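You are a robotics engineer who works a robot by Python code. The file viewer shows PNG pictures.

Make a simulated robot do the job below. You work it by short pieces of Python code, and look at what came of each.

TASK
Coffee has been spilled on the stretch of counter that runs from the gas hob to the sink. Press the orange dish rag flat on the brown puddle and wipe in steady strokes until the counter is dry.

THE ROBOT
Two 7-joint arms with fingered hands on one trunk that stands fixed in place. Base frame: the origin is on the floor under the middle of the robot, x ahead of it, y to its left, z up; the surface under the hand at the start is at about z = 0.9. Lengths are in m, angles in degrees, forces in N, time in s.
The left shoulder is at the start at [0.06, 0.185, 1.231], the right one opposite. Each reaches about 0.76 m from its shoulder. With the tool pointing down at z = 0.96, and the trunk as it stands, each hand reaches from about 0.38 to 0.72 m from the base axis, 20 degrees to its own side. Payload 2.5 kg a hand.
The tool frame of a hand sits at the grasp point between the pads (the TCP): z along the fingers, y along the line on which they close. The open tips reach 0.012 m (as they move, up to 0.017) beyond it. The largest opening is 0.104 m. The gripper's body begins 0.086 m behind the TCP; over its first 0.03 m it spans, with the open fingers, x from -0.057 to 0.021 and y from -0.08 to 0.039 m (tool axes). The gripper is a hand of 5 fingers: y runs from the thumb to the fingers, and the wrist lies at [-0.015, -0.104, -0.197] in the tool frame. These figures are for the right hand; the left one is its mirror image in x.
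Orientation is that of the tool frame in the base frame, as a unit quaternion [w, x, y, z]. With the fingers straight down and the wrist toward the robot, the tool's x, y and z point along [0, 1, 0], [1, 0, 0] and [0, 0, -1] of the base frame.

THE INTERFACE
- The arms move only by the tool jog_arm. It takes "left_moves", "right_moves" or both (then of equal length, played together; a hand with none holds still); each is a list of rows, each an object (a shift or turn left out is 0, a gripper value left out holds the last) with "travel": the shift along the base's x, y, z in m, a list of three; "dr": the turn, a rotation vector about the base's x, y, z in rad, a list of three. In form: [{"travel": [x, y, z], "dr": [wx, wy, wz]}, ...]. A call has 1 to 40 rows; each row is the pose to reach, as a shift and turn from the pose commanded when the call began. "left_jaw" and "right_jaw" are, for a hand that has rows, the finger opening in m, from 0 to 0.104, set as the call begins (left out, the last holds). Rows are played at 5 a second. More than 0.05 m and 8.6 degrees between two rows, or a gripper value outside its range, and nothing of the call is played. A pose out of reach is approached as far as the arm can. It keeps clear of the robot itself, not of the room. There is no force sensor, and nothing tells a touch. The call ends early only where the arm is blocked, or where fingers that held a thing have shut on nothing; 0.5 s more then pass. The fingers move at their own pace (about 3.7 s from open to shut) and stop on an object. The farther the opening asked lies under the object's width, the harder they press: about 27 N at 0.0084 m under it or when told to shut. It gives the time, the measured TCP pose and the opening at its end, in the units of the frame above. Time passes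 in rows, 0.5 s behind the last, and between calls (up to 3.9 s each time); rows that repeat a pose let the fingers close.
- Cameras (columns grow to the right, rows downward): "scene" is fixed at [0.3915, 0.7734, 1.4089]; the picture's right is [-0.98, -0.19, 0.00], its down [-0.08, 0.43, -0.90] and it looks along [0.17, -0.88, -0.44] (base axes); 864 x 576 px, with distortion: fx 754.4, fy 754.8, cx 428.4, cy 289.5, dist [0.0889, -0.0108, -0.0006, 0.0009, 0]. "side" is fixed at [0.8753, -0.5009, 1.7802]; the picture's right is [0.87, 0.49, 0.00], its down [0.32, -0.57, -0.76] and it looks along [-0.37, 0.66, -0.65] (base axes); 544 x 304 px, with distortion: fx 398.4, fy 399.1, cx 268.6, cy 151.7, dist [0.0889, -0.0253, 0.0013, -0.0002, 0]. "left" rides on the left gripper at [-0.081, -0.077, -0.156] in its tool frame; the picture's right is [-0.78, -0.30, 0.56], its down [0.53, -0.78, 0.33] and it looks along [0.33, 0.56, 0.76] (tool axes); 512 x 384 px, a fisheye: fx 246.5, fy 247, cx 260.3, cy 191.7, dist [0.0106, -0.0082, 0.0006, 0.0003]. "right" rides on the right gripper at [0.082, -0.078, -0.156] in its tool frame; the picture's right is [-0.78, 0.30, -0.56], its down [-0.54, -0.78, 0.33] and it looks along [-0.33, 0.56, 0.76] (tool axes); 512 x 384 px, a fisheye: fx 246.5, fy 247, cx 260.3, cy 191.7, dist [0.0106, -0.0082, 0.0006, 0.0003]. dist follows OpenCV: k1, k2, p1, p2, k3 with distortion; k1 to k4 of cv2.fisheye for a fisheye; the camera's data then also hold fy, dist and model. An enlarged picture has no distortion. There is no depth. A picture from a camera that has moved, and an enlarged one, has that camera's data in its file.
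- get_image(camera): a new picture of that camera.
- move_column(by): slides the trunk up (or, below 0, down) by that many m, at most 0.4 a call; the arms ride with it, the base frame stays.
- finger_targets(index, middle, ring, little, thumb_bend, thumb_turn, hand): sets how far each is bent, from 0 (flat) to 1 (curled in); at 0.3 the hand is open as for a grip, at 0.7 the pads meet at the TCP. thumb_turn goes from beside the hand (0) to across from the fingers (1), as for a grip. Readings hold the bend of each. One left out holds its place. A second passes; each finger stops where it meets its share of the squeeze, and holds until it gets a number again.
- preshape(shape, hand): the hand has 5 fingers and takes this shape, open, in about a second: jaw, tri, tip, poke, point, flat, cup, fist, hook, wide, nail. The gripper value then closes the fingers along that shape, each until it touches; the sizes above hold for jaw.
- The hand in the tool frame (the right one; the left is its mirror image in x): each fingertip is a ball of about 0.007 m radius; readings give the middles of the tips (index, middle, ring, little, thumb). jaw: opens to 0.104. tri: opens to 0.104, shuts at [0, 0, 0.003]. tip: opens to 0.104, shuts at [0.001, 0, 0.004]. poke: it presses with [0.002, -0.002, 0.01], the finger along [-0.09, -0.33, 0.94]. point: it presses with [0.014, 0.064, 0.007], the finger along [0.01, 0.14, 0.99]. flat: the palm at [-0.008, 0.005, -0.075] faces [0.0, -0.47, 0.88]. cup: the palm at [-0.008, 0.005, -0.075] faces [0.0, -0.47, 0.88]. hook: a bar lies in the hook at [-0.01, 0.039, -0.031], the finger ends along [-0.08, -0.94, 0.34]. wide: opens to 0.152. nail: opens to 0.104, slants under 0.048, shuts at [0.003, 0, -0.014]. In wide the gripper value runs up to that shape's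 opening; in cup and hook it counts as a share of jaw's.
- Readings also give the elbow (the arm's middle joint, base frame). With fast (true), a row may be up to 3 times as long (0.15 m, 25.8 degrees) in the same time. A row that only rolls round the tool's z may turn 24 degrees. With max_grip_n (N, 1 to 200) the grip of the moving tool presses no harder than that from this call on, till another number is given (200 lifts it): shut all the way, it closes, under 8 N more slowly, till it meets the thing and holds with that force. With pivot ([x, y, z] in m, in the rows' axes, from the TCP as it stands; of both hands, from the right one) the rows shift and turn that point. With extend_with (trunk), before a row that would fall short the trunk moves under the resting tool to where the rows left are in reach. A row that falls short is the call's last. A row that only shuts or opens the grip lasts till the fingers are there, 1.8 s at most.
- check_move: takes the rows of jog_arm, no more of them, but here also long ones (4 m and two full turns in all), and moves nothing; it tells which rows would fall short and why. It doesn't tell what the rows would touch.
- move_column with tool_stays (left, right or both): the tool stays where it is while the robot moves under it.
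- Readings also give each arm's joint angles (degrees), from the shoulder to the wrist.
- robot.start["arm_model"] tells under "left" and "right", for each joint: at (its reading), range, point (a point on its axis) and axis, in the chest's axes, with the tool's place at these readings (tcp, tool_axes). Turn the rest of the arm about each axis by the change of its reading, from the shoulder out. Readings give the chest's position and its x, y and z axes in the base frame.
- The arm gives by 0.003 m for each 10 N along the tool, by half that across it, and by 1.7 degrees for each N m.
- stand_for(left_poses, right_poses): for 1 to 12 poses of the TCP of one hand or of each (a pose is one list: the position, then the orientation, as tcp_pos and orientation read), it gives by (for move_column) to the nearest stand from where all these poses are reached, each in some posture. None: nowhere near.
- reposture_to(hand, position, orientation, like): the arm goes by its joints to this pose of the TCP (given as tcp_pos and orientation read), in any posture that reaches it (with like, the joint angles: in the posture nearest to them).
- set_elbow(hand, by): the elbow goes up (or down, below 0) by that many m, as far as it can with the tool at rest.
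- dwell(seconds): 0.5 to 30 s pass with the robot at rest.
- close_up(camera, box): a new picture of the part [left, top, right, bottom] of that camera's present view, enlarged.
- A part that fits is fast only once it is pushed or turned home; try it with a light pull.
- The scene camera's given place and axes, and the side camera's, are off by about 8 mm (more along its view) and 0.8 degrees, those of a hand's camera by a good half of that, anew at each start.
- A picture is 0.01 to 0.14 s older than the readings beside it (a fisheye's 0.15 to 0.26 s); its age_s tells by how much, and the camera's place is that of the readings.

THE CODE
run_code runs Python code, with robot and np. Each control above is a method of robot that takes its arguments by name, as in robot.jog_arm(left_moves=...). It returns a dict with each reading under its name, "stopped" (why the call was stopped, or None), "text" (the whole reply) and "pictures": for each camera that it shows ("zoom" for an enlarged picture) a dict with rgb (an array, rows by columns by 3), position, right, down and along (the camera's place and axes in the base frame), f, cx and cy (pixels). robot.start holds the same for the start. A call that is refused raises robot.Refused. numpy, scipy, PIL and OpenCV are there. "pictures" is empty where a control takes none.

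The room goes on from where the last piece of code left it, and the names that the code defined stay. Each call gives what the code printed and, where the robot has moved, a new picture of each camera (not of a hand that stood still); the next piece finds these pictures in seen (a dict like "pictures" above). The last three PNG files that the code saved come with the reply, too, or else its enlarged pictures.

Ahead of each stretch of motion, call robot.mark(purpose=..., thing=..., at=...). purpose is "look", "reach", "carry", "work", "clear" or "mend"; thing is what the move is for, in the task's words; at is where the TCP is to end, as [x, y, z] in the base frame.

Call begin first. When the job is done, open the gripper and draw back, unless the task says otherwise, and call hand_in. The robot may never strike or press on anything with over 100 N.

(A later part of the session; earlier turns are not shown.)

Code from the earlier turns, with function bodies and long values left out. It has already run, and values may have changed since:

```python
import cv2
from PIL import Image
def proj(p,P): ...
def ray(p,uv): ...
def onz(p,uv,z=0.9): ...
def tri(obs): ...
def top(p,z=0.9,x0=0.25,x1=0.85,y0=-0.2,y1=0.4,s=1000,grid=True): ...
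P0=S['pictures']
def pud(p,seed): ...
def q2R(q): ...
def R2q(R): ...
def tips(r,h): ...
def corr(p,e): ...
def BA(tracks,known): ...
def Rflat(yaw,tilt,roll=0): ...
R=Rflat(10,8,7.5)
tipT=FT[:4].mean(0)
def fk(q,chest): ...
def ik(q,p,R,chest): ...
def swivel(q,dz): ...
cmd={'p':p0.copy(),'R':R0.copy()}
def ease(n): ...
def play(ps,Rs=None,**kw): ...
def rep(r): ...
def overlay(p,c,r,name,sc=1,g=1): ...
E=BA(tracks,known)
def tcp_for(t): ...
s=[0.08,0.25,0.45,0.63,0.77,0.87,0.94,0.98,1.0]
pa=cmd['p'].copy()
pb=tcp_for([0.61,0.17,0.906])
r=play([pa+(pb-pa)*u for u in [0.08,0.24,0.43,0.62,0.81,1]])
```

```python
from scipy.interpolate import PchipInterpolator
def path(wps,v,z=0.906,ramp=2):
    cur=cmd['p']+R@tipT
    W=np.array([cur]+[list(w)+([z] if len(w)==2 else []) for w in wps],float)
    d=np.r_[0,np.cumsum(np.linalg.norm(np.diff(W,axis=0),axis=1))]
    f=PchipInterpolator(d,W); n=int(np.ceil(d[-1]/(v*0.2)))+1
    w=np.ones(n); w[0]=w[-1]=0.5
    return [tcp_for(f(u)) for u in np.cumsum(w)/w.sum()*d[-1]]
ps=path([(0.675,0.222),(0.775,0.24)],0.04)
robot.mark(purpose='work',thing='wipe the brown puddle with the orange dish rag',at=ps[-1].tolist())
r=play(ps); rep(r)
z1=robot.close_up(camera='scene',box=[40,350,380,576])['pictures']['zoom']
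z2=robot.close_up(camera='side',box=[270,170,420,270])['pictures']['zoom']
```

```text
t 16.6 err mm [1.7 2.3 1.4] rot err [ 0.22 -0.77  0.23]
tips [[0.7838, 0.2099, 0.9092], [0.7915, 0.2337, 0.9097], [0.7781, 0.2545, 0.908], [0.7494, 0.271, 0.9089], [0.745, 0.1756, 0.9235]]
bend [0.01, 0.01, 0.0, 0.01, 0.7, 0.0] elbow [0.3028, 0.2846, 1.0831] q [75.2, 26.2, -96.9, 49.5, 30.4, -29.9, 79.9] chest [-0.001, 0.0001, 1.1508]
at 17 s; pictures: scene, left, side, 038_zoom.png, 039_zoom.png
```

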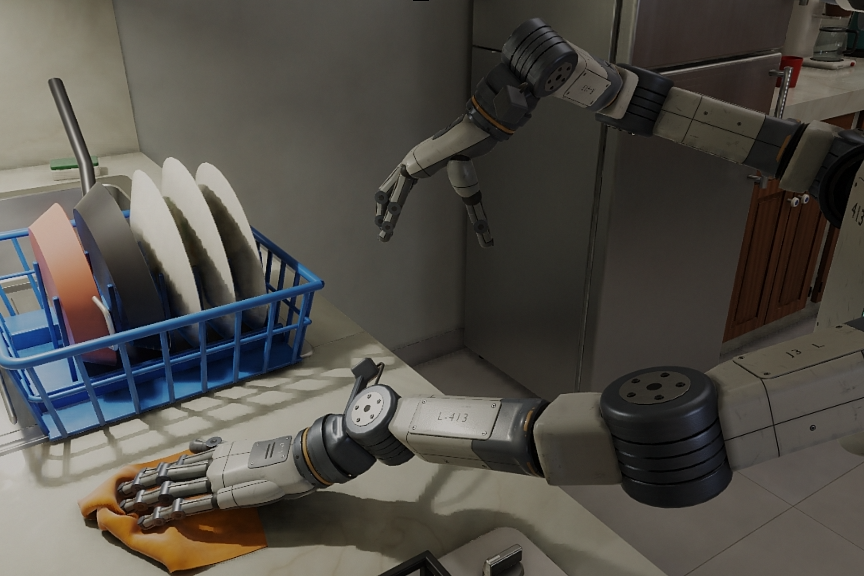

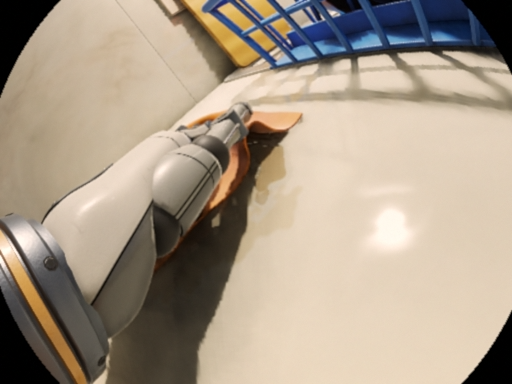

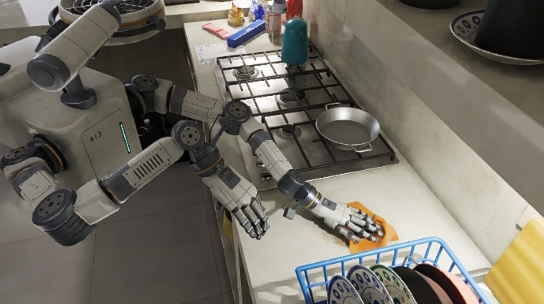

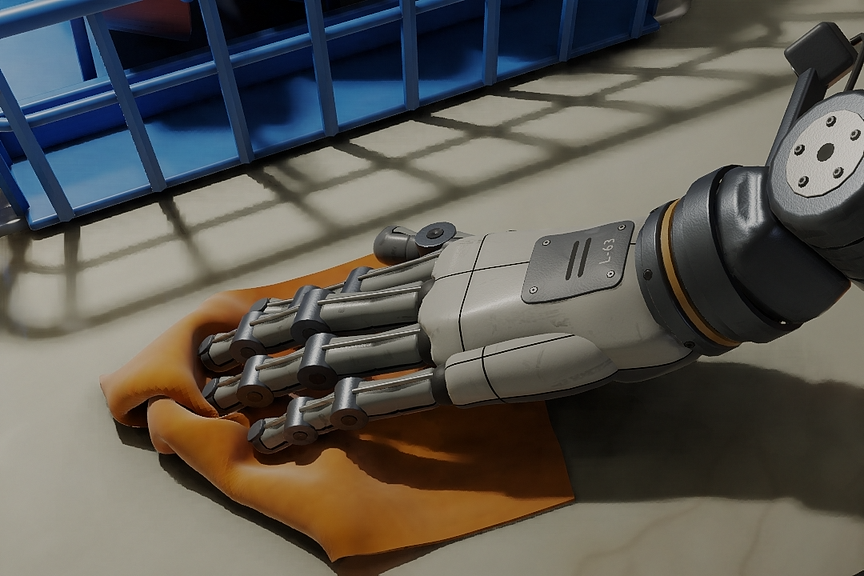

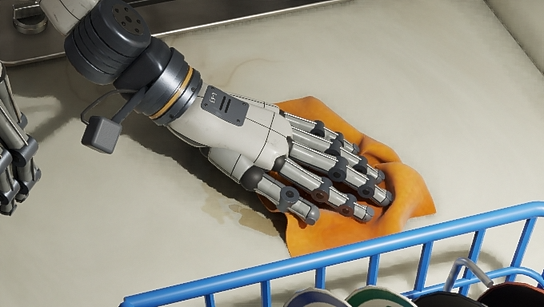

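```python
def survey(name='top.png',grid=True,box=(0.52,0.88,0.04,0.38),s=1500):
    x0,x1,y0,y1=box; out=[]; Z={}
    C=np.array([[x,y,0.901] for x in (x0,x1) for y in (y0,y1)])
    full={'scene':(864,576),'side':(544,304),'right':(512,384)}
    for c in ['scene','side','right']:
        base=P0[c] if c!='right' else rp
        uv=proj(corr(base,E[c]),C); lo=np.maximum(uv.min(0),0); hi=np.minimum(uv.max(0),full[c])
        z=robot.close_up(camera=c,box=[int(lo[0]),int(lo[1]),int(hi[0]),int(hi[1])])['pictures']['zoom']; Z[c]=z
        im=top(corr(z,E[c]),0.901,x0,x1,y0,y1,s,grid=False)
        if c=='scene': im=np.clip(im*1.35,0,255).astype(np.uint8)
        for x in np.arange(np.ceil(x0*20)/20,x1,0.05):
            rr=int(round((x1-x)*s)); cv2.putText(im,'%.2f'%x,(2,rr+4),0,0.4,(255,0,0),1)
            for y in np.arange(np.ceil(y0*20)/20,y1,0.05):
                cc=int(round((y1-y)*s)); cv2.circle(im,(cc,rr),1,(0,0,255),-1); cv2.putText(im,'%.2f'%y,(cc-14,12),0,0.4,(255,0,0),1)
        out.append(im)
    Image.fromarray(np.hstack(out)).save(name); return Z
rp=robot.get_image(camera='right')['pictures']['right']
Z=survey()
zl4=robot.close_up(camera='left',box=[170,90,350,270])['pictures']['zoom']; Image.fromarray(zl4['rgb']).save('zl4.png')
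```

```text
at 17 s; pictures: top.png, zl4.png
```

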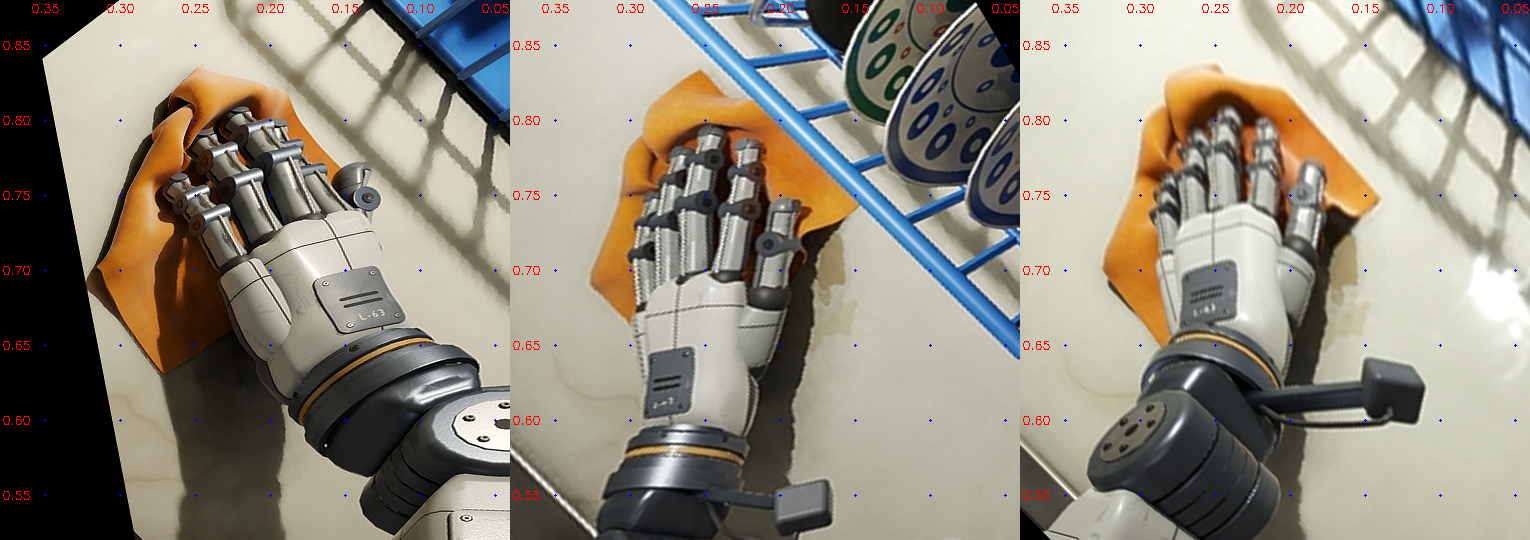

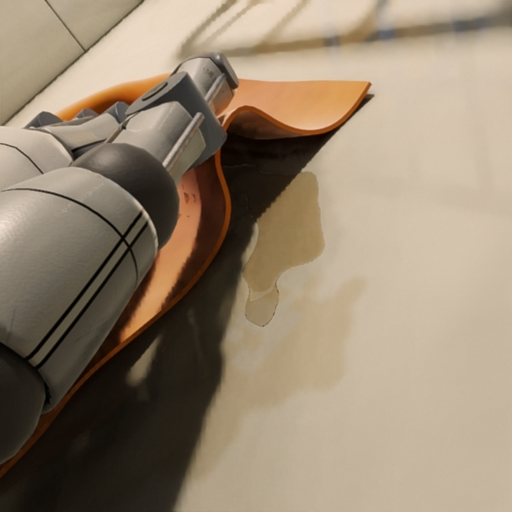

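```python
ps=path([(0.772,0.20),(0.735,0.17),(0.595,0.165)],0.05)
robot.mark(purpose='work',thing='wipe the brown puddle with the orange dish rag',at=ps[-1].tolist())
r=play(ps); rep(r)
Z=survey()
Image.fromarray(Z['scene']['rgb']).save('zs.png')
```

```text
t 21.9 err mm [0.8 0.5 1.8] rot err [ 0.2  -0.12  0.02]
tips [[0.6033, 0.1329, 0.9097], [0.6113, 0.1566, 0.909], [0.5988, 0.176, 0.908], [0.5694, 0.1941, 0.9088], [0.5648, 0.0986, 0.9234]]
bend [0.0, 0.0, 0.0, 0.01, 0.7, 0.0] elbow [0.2525, 0.3611, 1.0753] q [68.8, 43.9, -97.3, 110.4, 7.0, -70.3, 104.0] chest [-0.0007, -0.0009, 1.1529]
at 22 s; pictures: scene, left, side, top.png, zs.png
```

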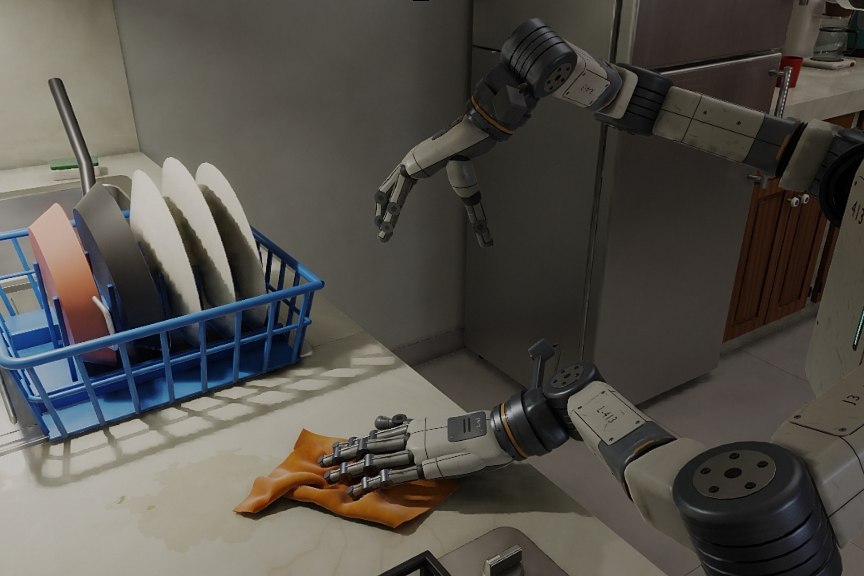

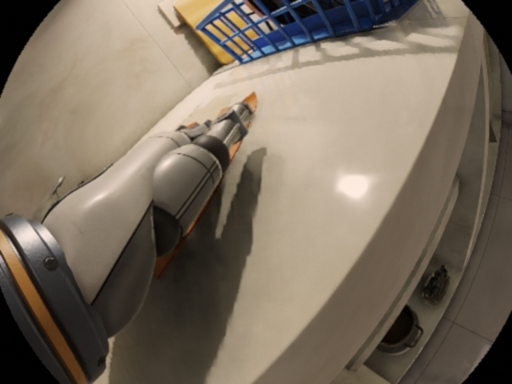

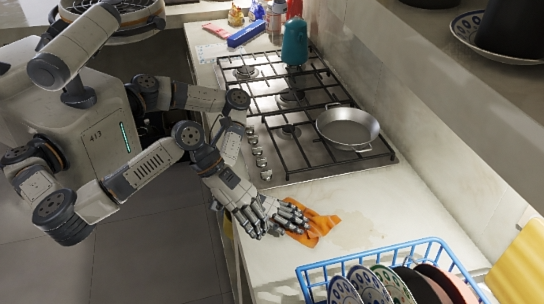

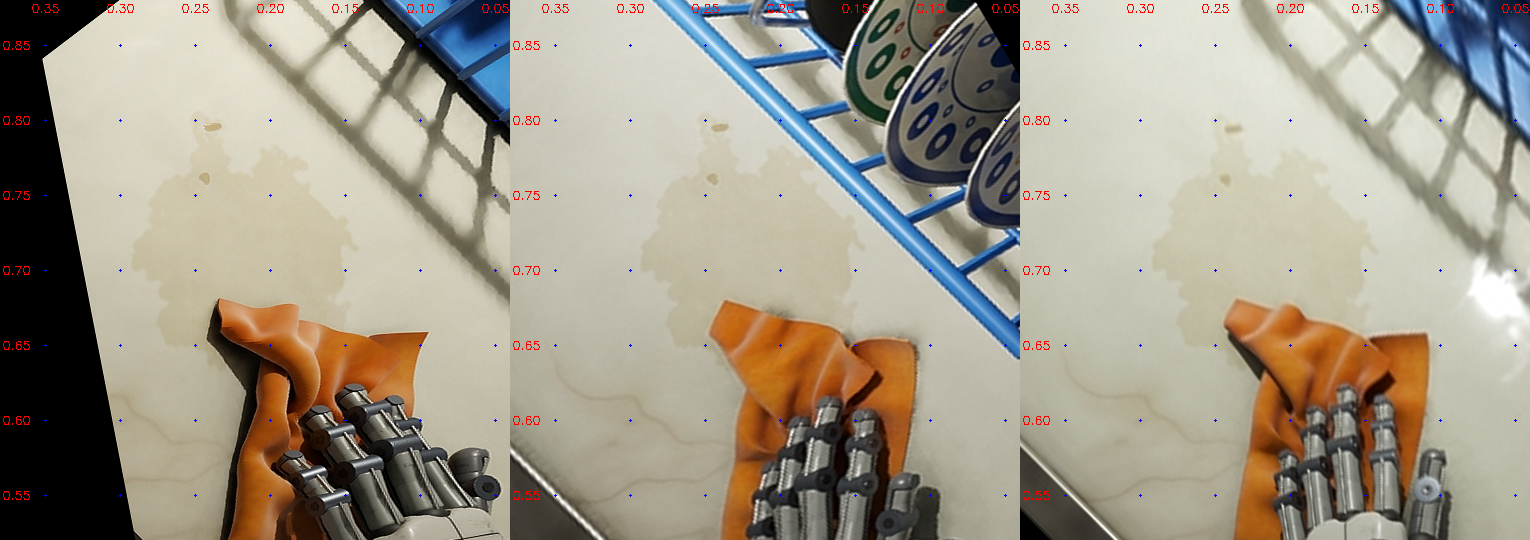

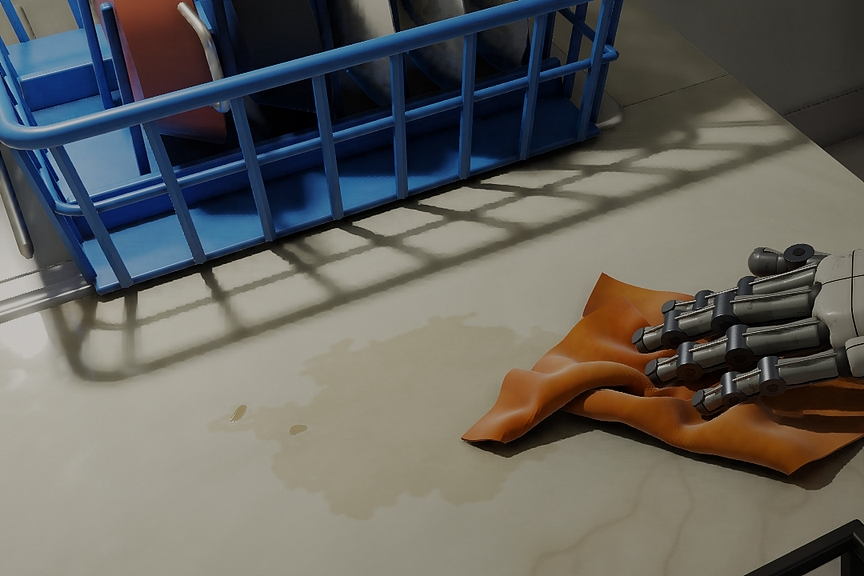

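```python
ps=path([(0.67,0.248),(0.715,0.272),(0.78,0.268),(0.795,0.243),(0.775,0.222),(0.66,0.212),(0.575,0.155)],0.07,z=0.904)
c=robot.check_move(left_moves=[{'travel':(p-cmd['p']).tolist()} for p in ps]); print(len(ps),c['text'][:200])
if 'every row is in reach' in c['text']:
    robot.mark(purpose='work',thing='wipe the coffee film with the orange dish rag',at=ps[-1].tolist())
    r=play(ps); rep(r)
    Z=survey()
    Image.fromarray(Z['scene']['rgb']).save('zs.png')
```

```text
37 every row is in reach
left fingertips at the last pose, as now bent (base frame): [[0.584, 0.123, 0.906], [0.592, 0.147, 0.905], [0.579, 0.167, 0.903], [0.55, 0.185, 0.904], [0.545, 0.089, 0.92]]
t 29.8 err mm [2.3 2.2 2.2] rot err [ 0.22 -0.77  0.23]
tips [[0.5857, 0.125, 0.9122], [0.5921, 0.1486, 0.9085], [0.5796, 0.1692, 0.9073], [0.55, 0.1859, 0.9077], [0.5456, 0.0905, 0.9223]]
bend [0.0, 0.0, 0.0, 0.01, 0.7, 0.0] elbow [0.2576, 0.3554, 1.0778] q [70.8, 42.8, -101.8, 114.2, 5.5, -74.9, 108.4] chest [-0.0006, 0.0011, 1.1529]
at 30 s; pictures: scene, left, side, top.png, zs.png
```

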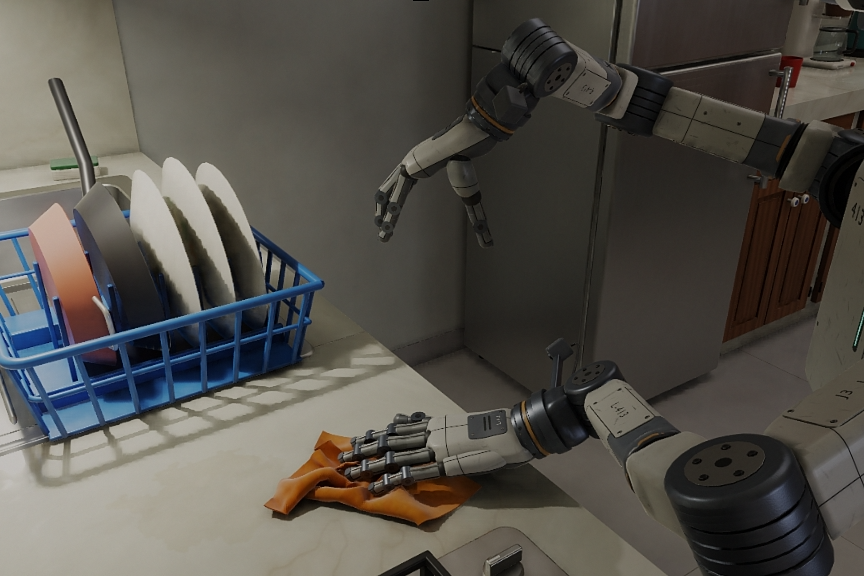

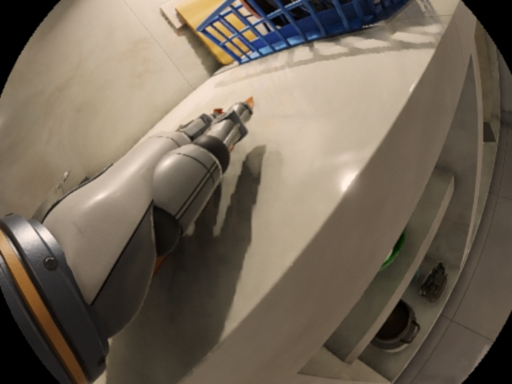

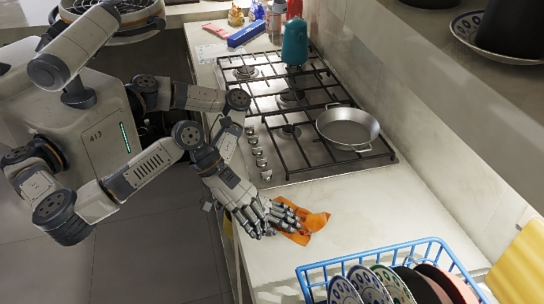

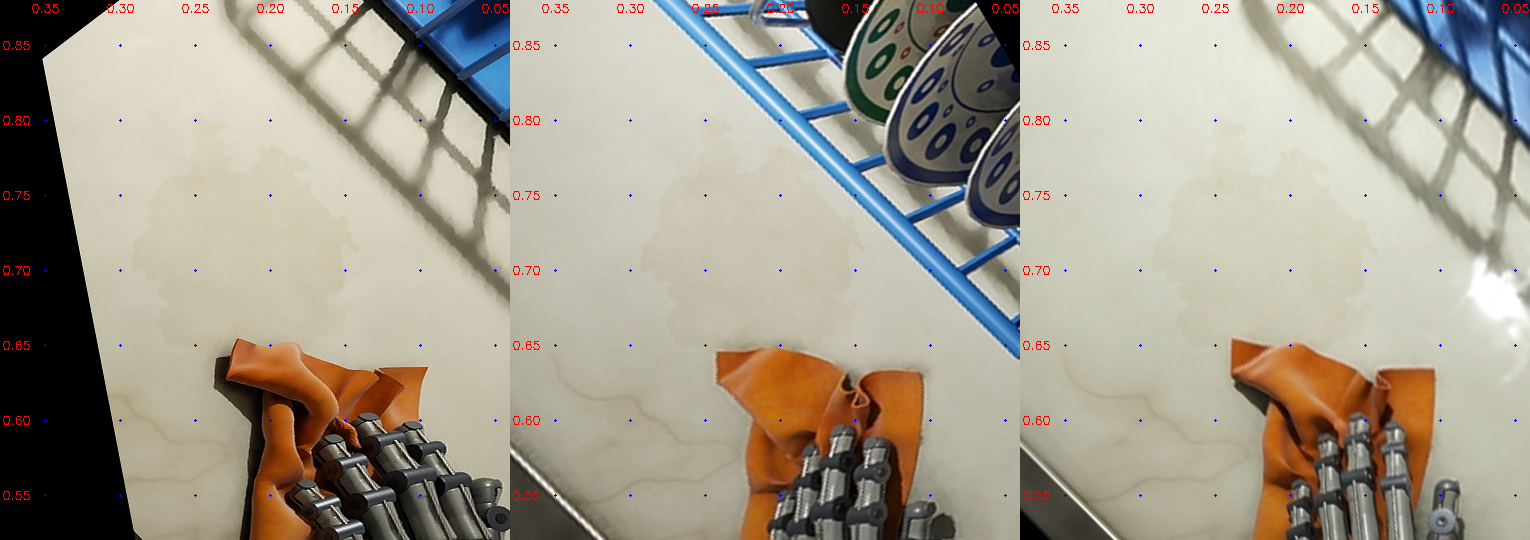

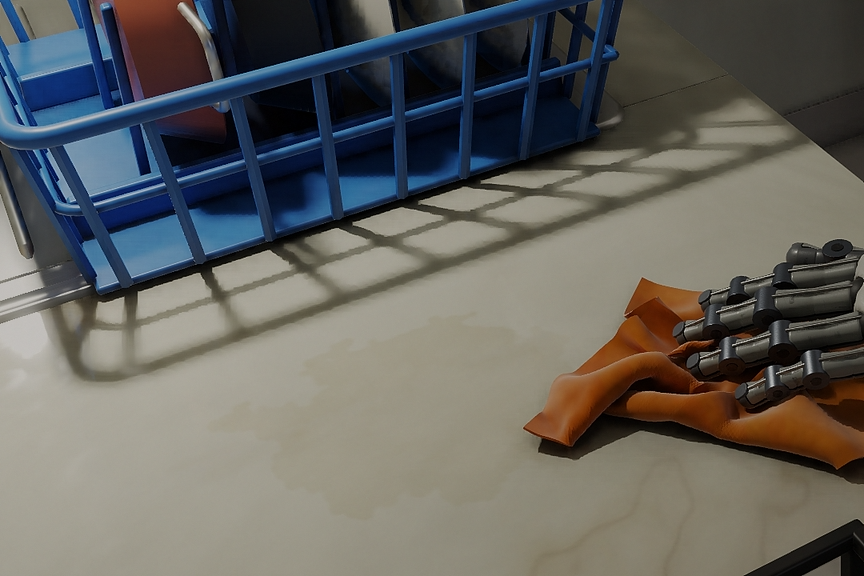

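```python
Zprev=Z
ps=path([(0.66,0.168),(0.745,0.177),(0.785,0.21),(0.785,0.245),(0.745,0.262),(0.675,0.25),(0.56,0.14)],0.07,z=0.905)
c=robot.check_move(left_moves=[{'travel':(p-cmd['p']).tolist()} for p in ps]); print(len(ps),c['text'][:200])
if 'every row is in reach' in c['text']:
    robot.mark(purpose='work',thing='wipe the counter dry with the orange dish rag',at=ps[-1].tolist())
    r=play(ps); rep(r)
    Z=survey()
    Image.fromarray(Z['scene']['rgb']).save('zs.png')
    def yel(z,c):
        im=cv2.GaussianBlur(top(corr(z,E[c]),0.901,0.52,0.88,0.04,0.38,1500,grid=False).astype(np.float32),(0,0),2)
        v=1-im[...,2]/(im[...,0]+1); return np.clip((v-np.median(v[200:300,80:110]))*2000+80,0,255).astype(np.uint8)
    Image.fromarray(np.vstack([np.hstack([yel(z[c],c) for c in ['scene','side','right']]) for z in (Zprev,Z)])).save('yel.png')
```

```text
39 every row is in reach
left fingertips at the last pose, as now bent (base frame): [[0.57, 0.109, 0.909], [0.577, 0.132, 0.906], [0.564, 0.153, 0.904], [0.535, 0.17, 0.905], [0.53, 0.074, 0.921]]
t 38.0 err mm [0.6 1.9 2.9] rot err [ 0.15 -0.43  0.44]
tips [[0.5693, 0.11, 0.9134], [0.5756, 0.1337, 0.9096], [0.5622, 0.1537, 0.9083], [0.534, 0.1715, 0.9092], [0.5294, 0.0754, 0.9238]]
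bend [0.0, 0.0, 0.0, 0.0, 0.7, 0.0] elbow [0.2608, 0.3482, 1.0664] q [67.6, 41.1, -99.1, 117.1, 4.3, -80.1, 107.5] chest [-0.0006, 0.0011, 1.1526]
at 38 s; pictures: scene, left, side, top.png, zs.png, yel.png
```

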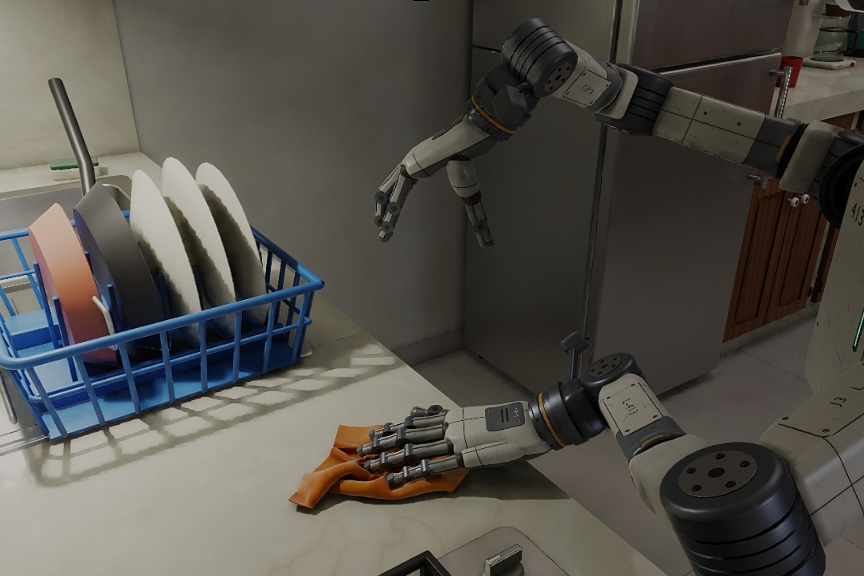

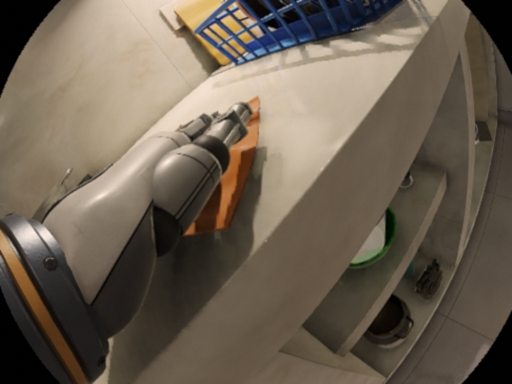

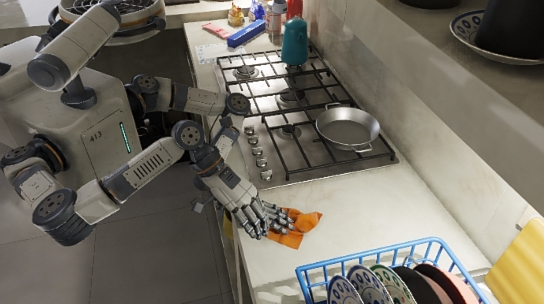

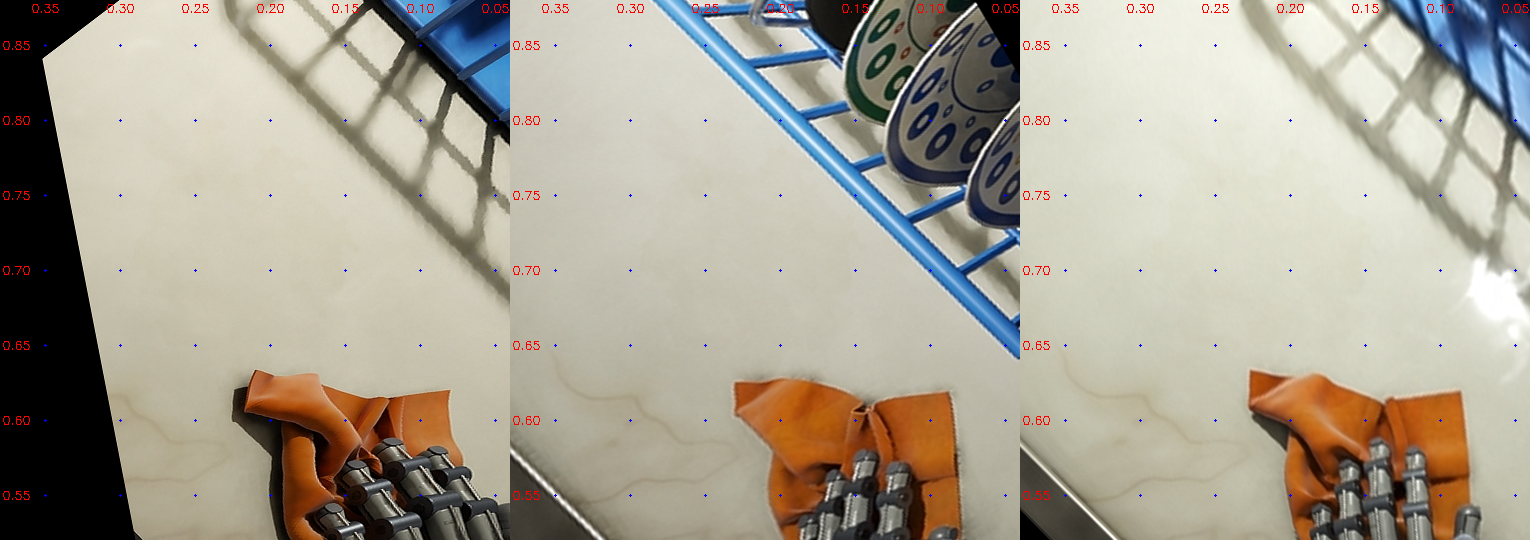

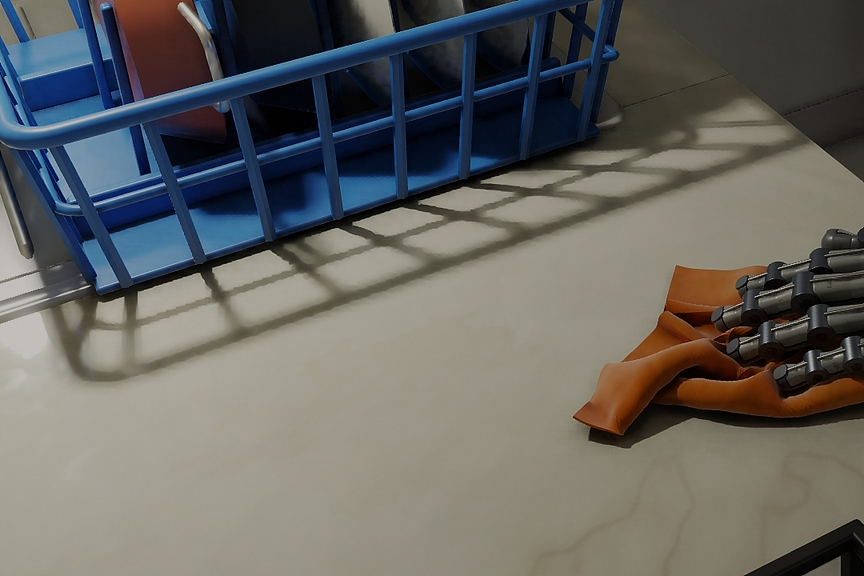

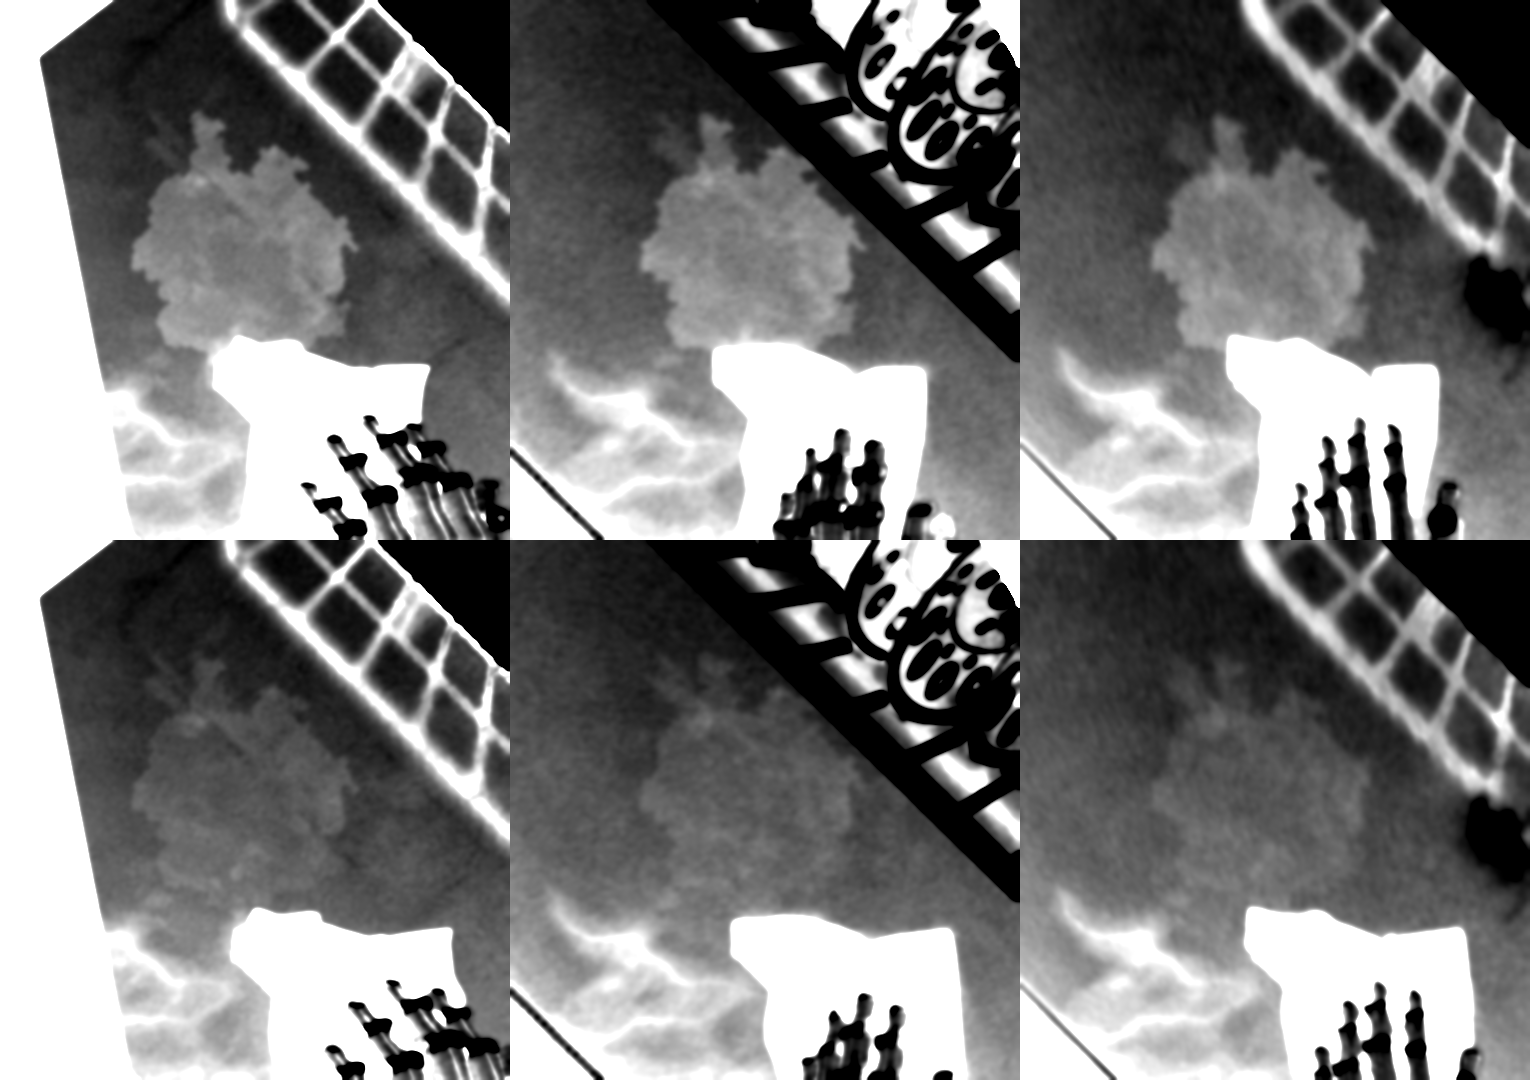

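```python
pa=cmd['p'].copy(); pb=tcp_for([0.545,0.21,1.08])
robot.mark(purpose='clear',thing='orange dish rag',at=pb.tolist())
ps=[pa+(pb-pa)*np.array([u**2.5,u**2.5,u]) for u in ease(10)]
r=play(ps); rep(r)
Zprev=Z
Z=survey(box=(0.38,0.88,-0.02,0.38),s=1200)
Image.fromarray(np.hstack([yel(Z[c],c) for c in ['scene','side','right']])).save('yel.png')
z1=robot.close_up(camera='scene',box=[140,340,540,576])['pictures']['zoom']; Image.fromarray(z1['rgb']).save('zs.png')
```

```text
t 40.6 err mm [ 1.  -0.7  0.9] rot err [-0.04  0.04  0.3 ]
tips [[0.5552, 0.1774, 1.0857], [0.5615, 0.201, 1.0818], [0.5499, 0.2219, 1.0799], [0.5201, 0.239, 1.0816], [0.5153, 0.1429, 1.0965]]
bend [0.0, 0.0, 0.0, 0.0, 0.7, 0.0] elbow [0.2076, 0.4129, 1.1492] q [88.6, 61.4, -82.5, 133.4, 37.8, -82.2, 87.9] chest [-0.0003, 0.0011, 1.1534]
at 41 s; pictures: scene, left, side, top.png, yel.png, zs.png
```

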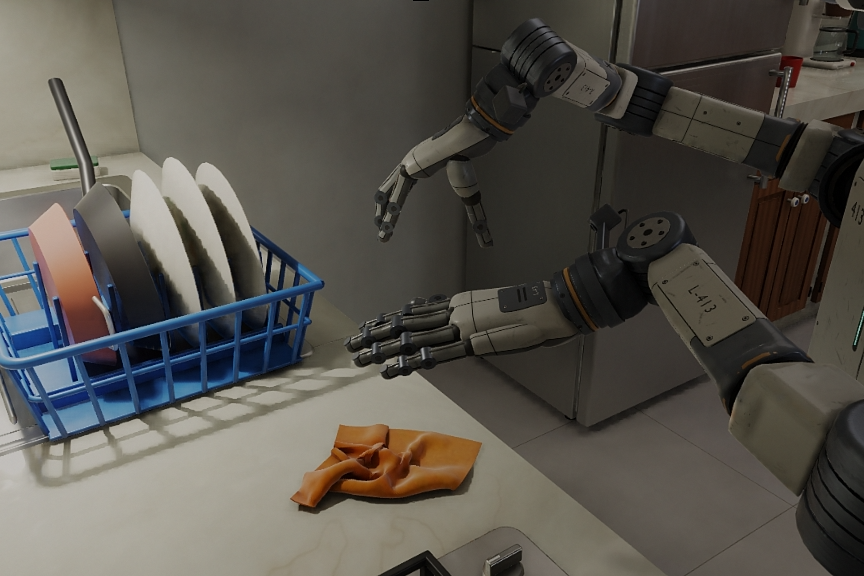

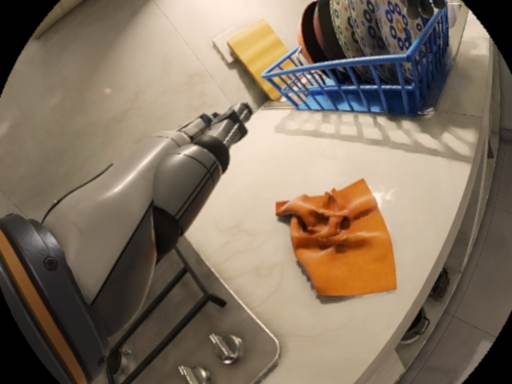

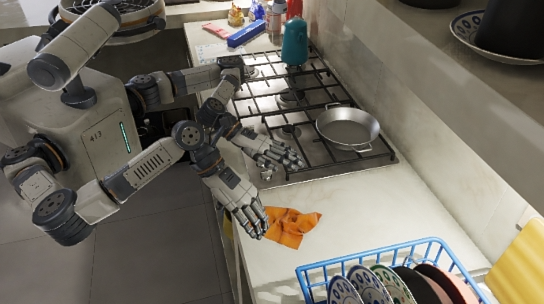

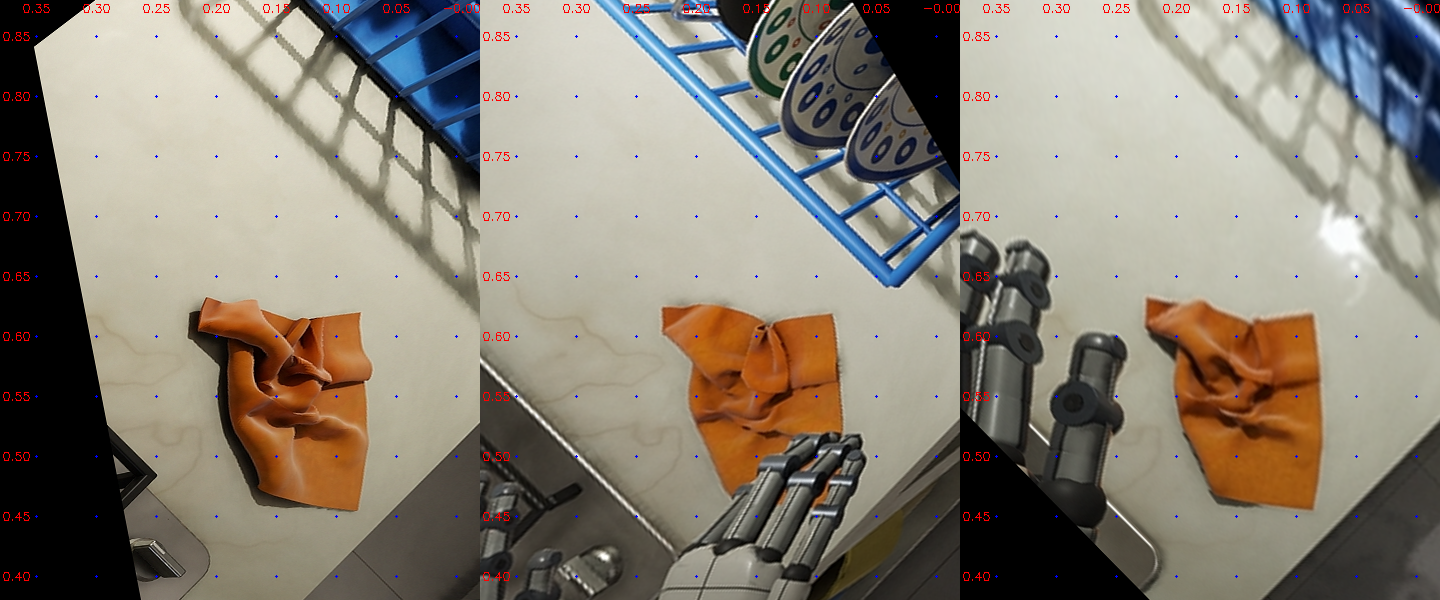

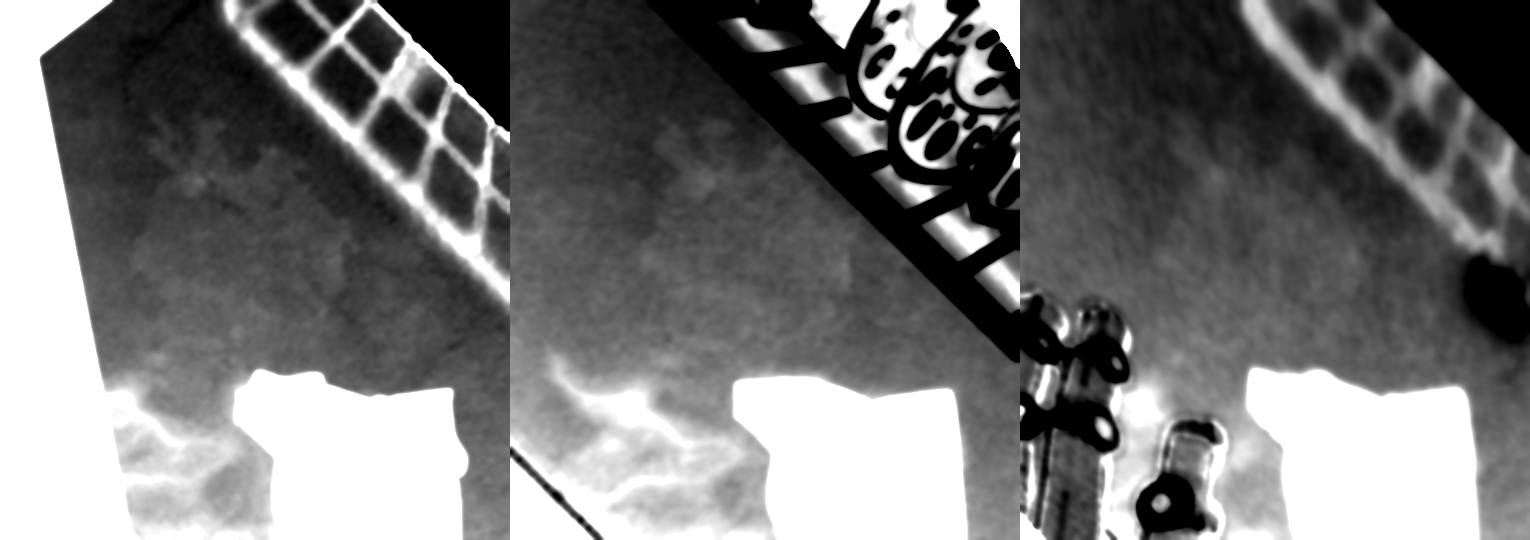

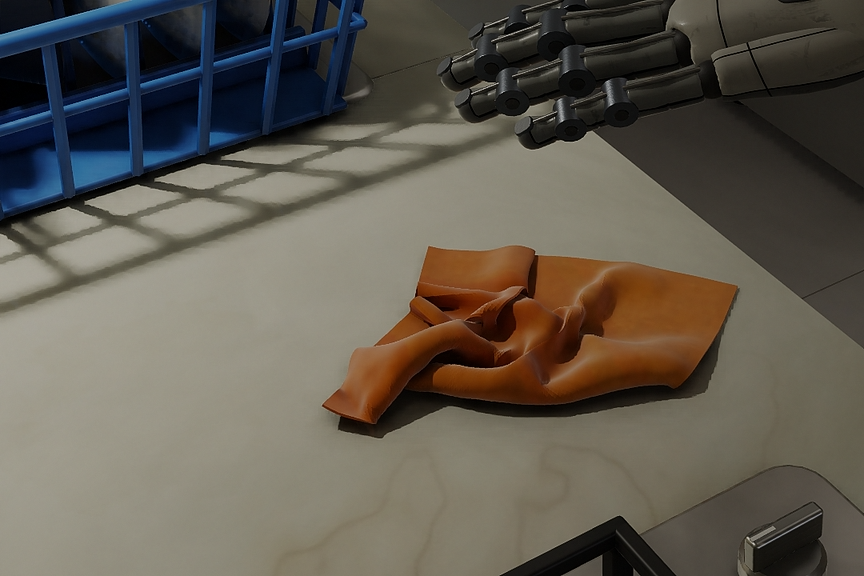

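Request:
hand_in()

```text
Handed in.
```

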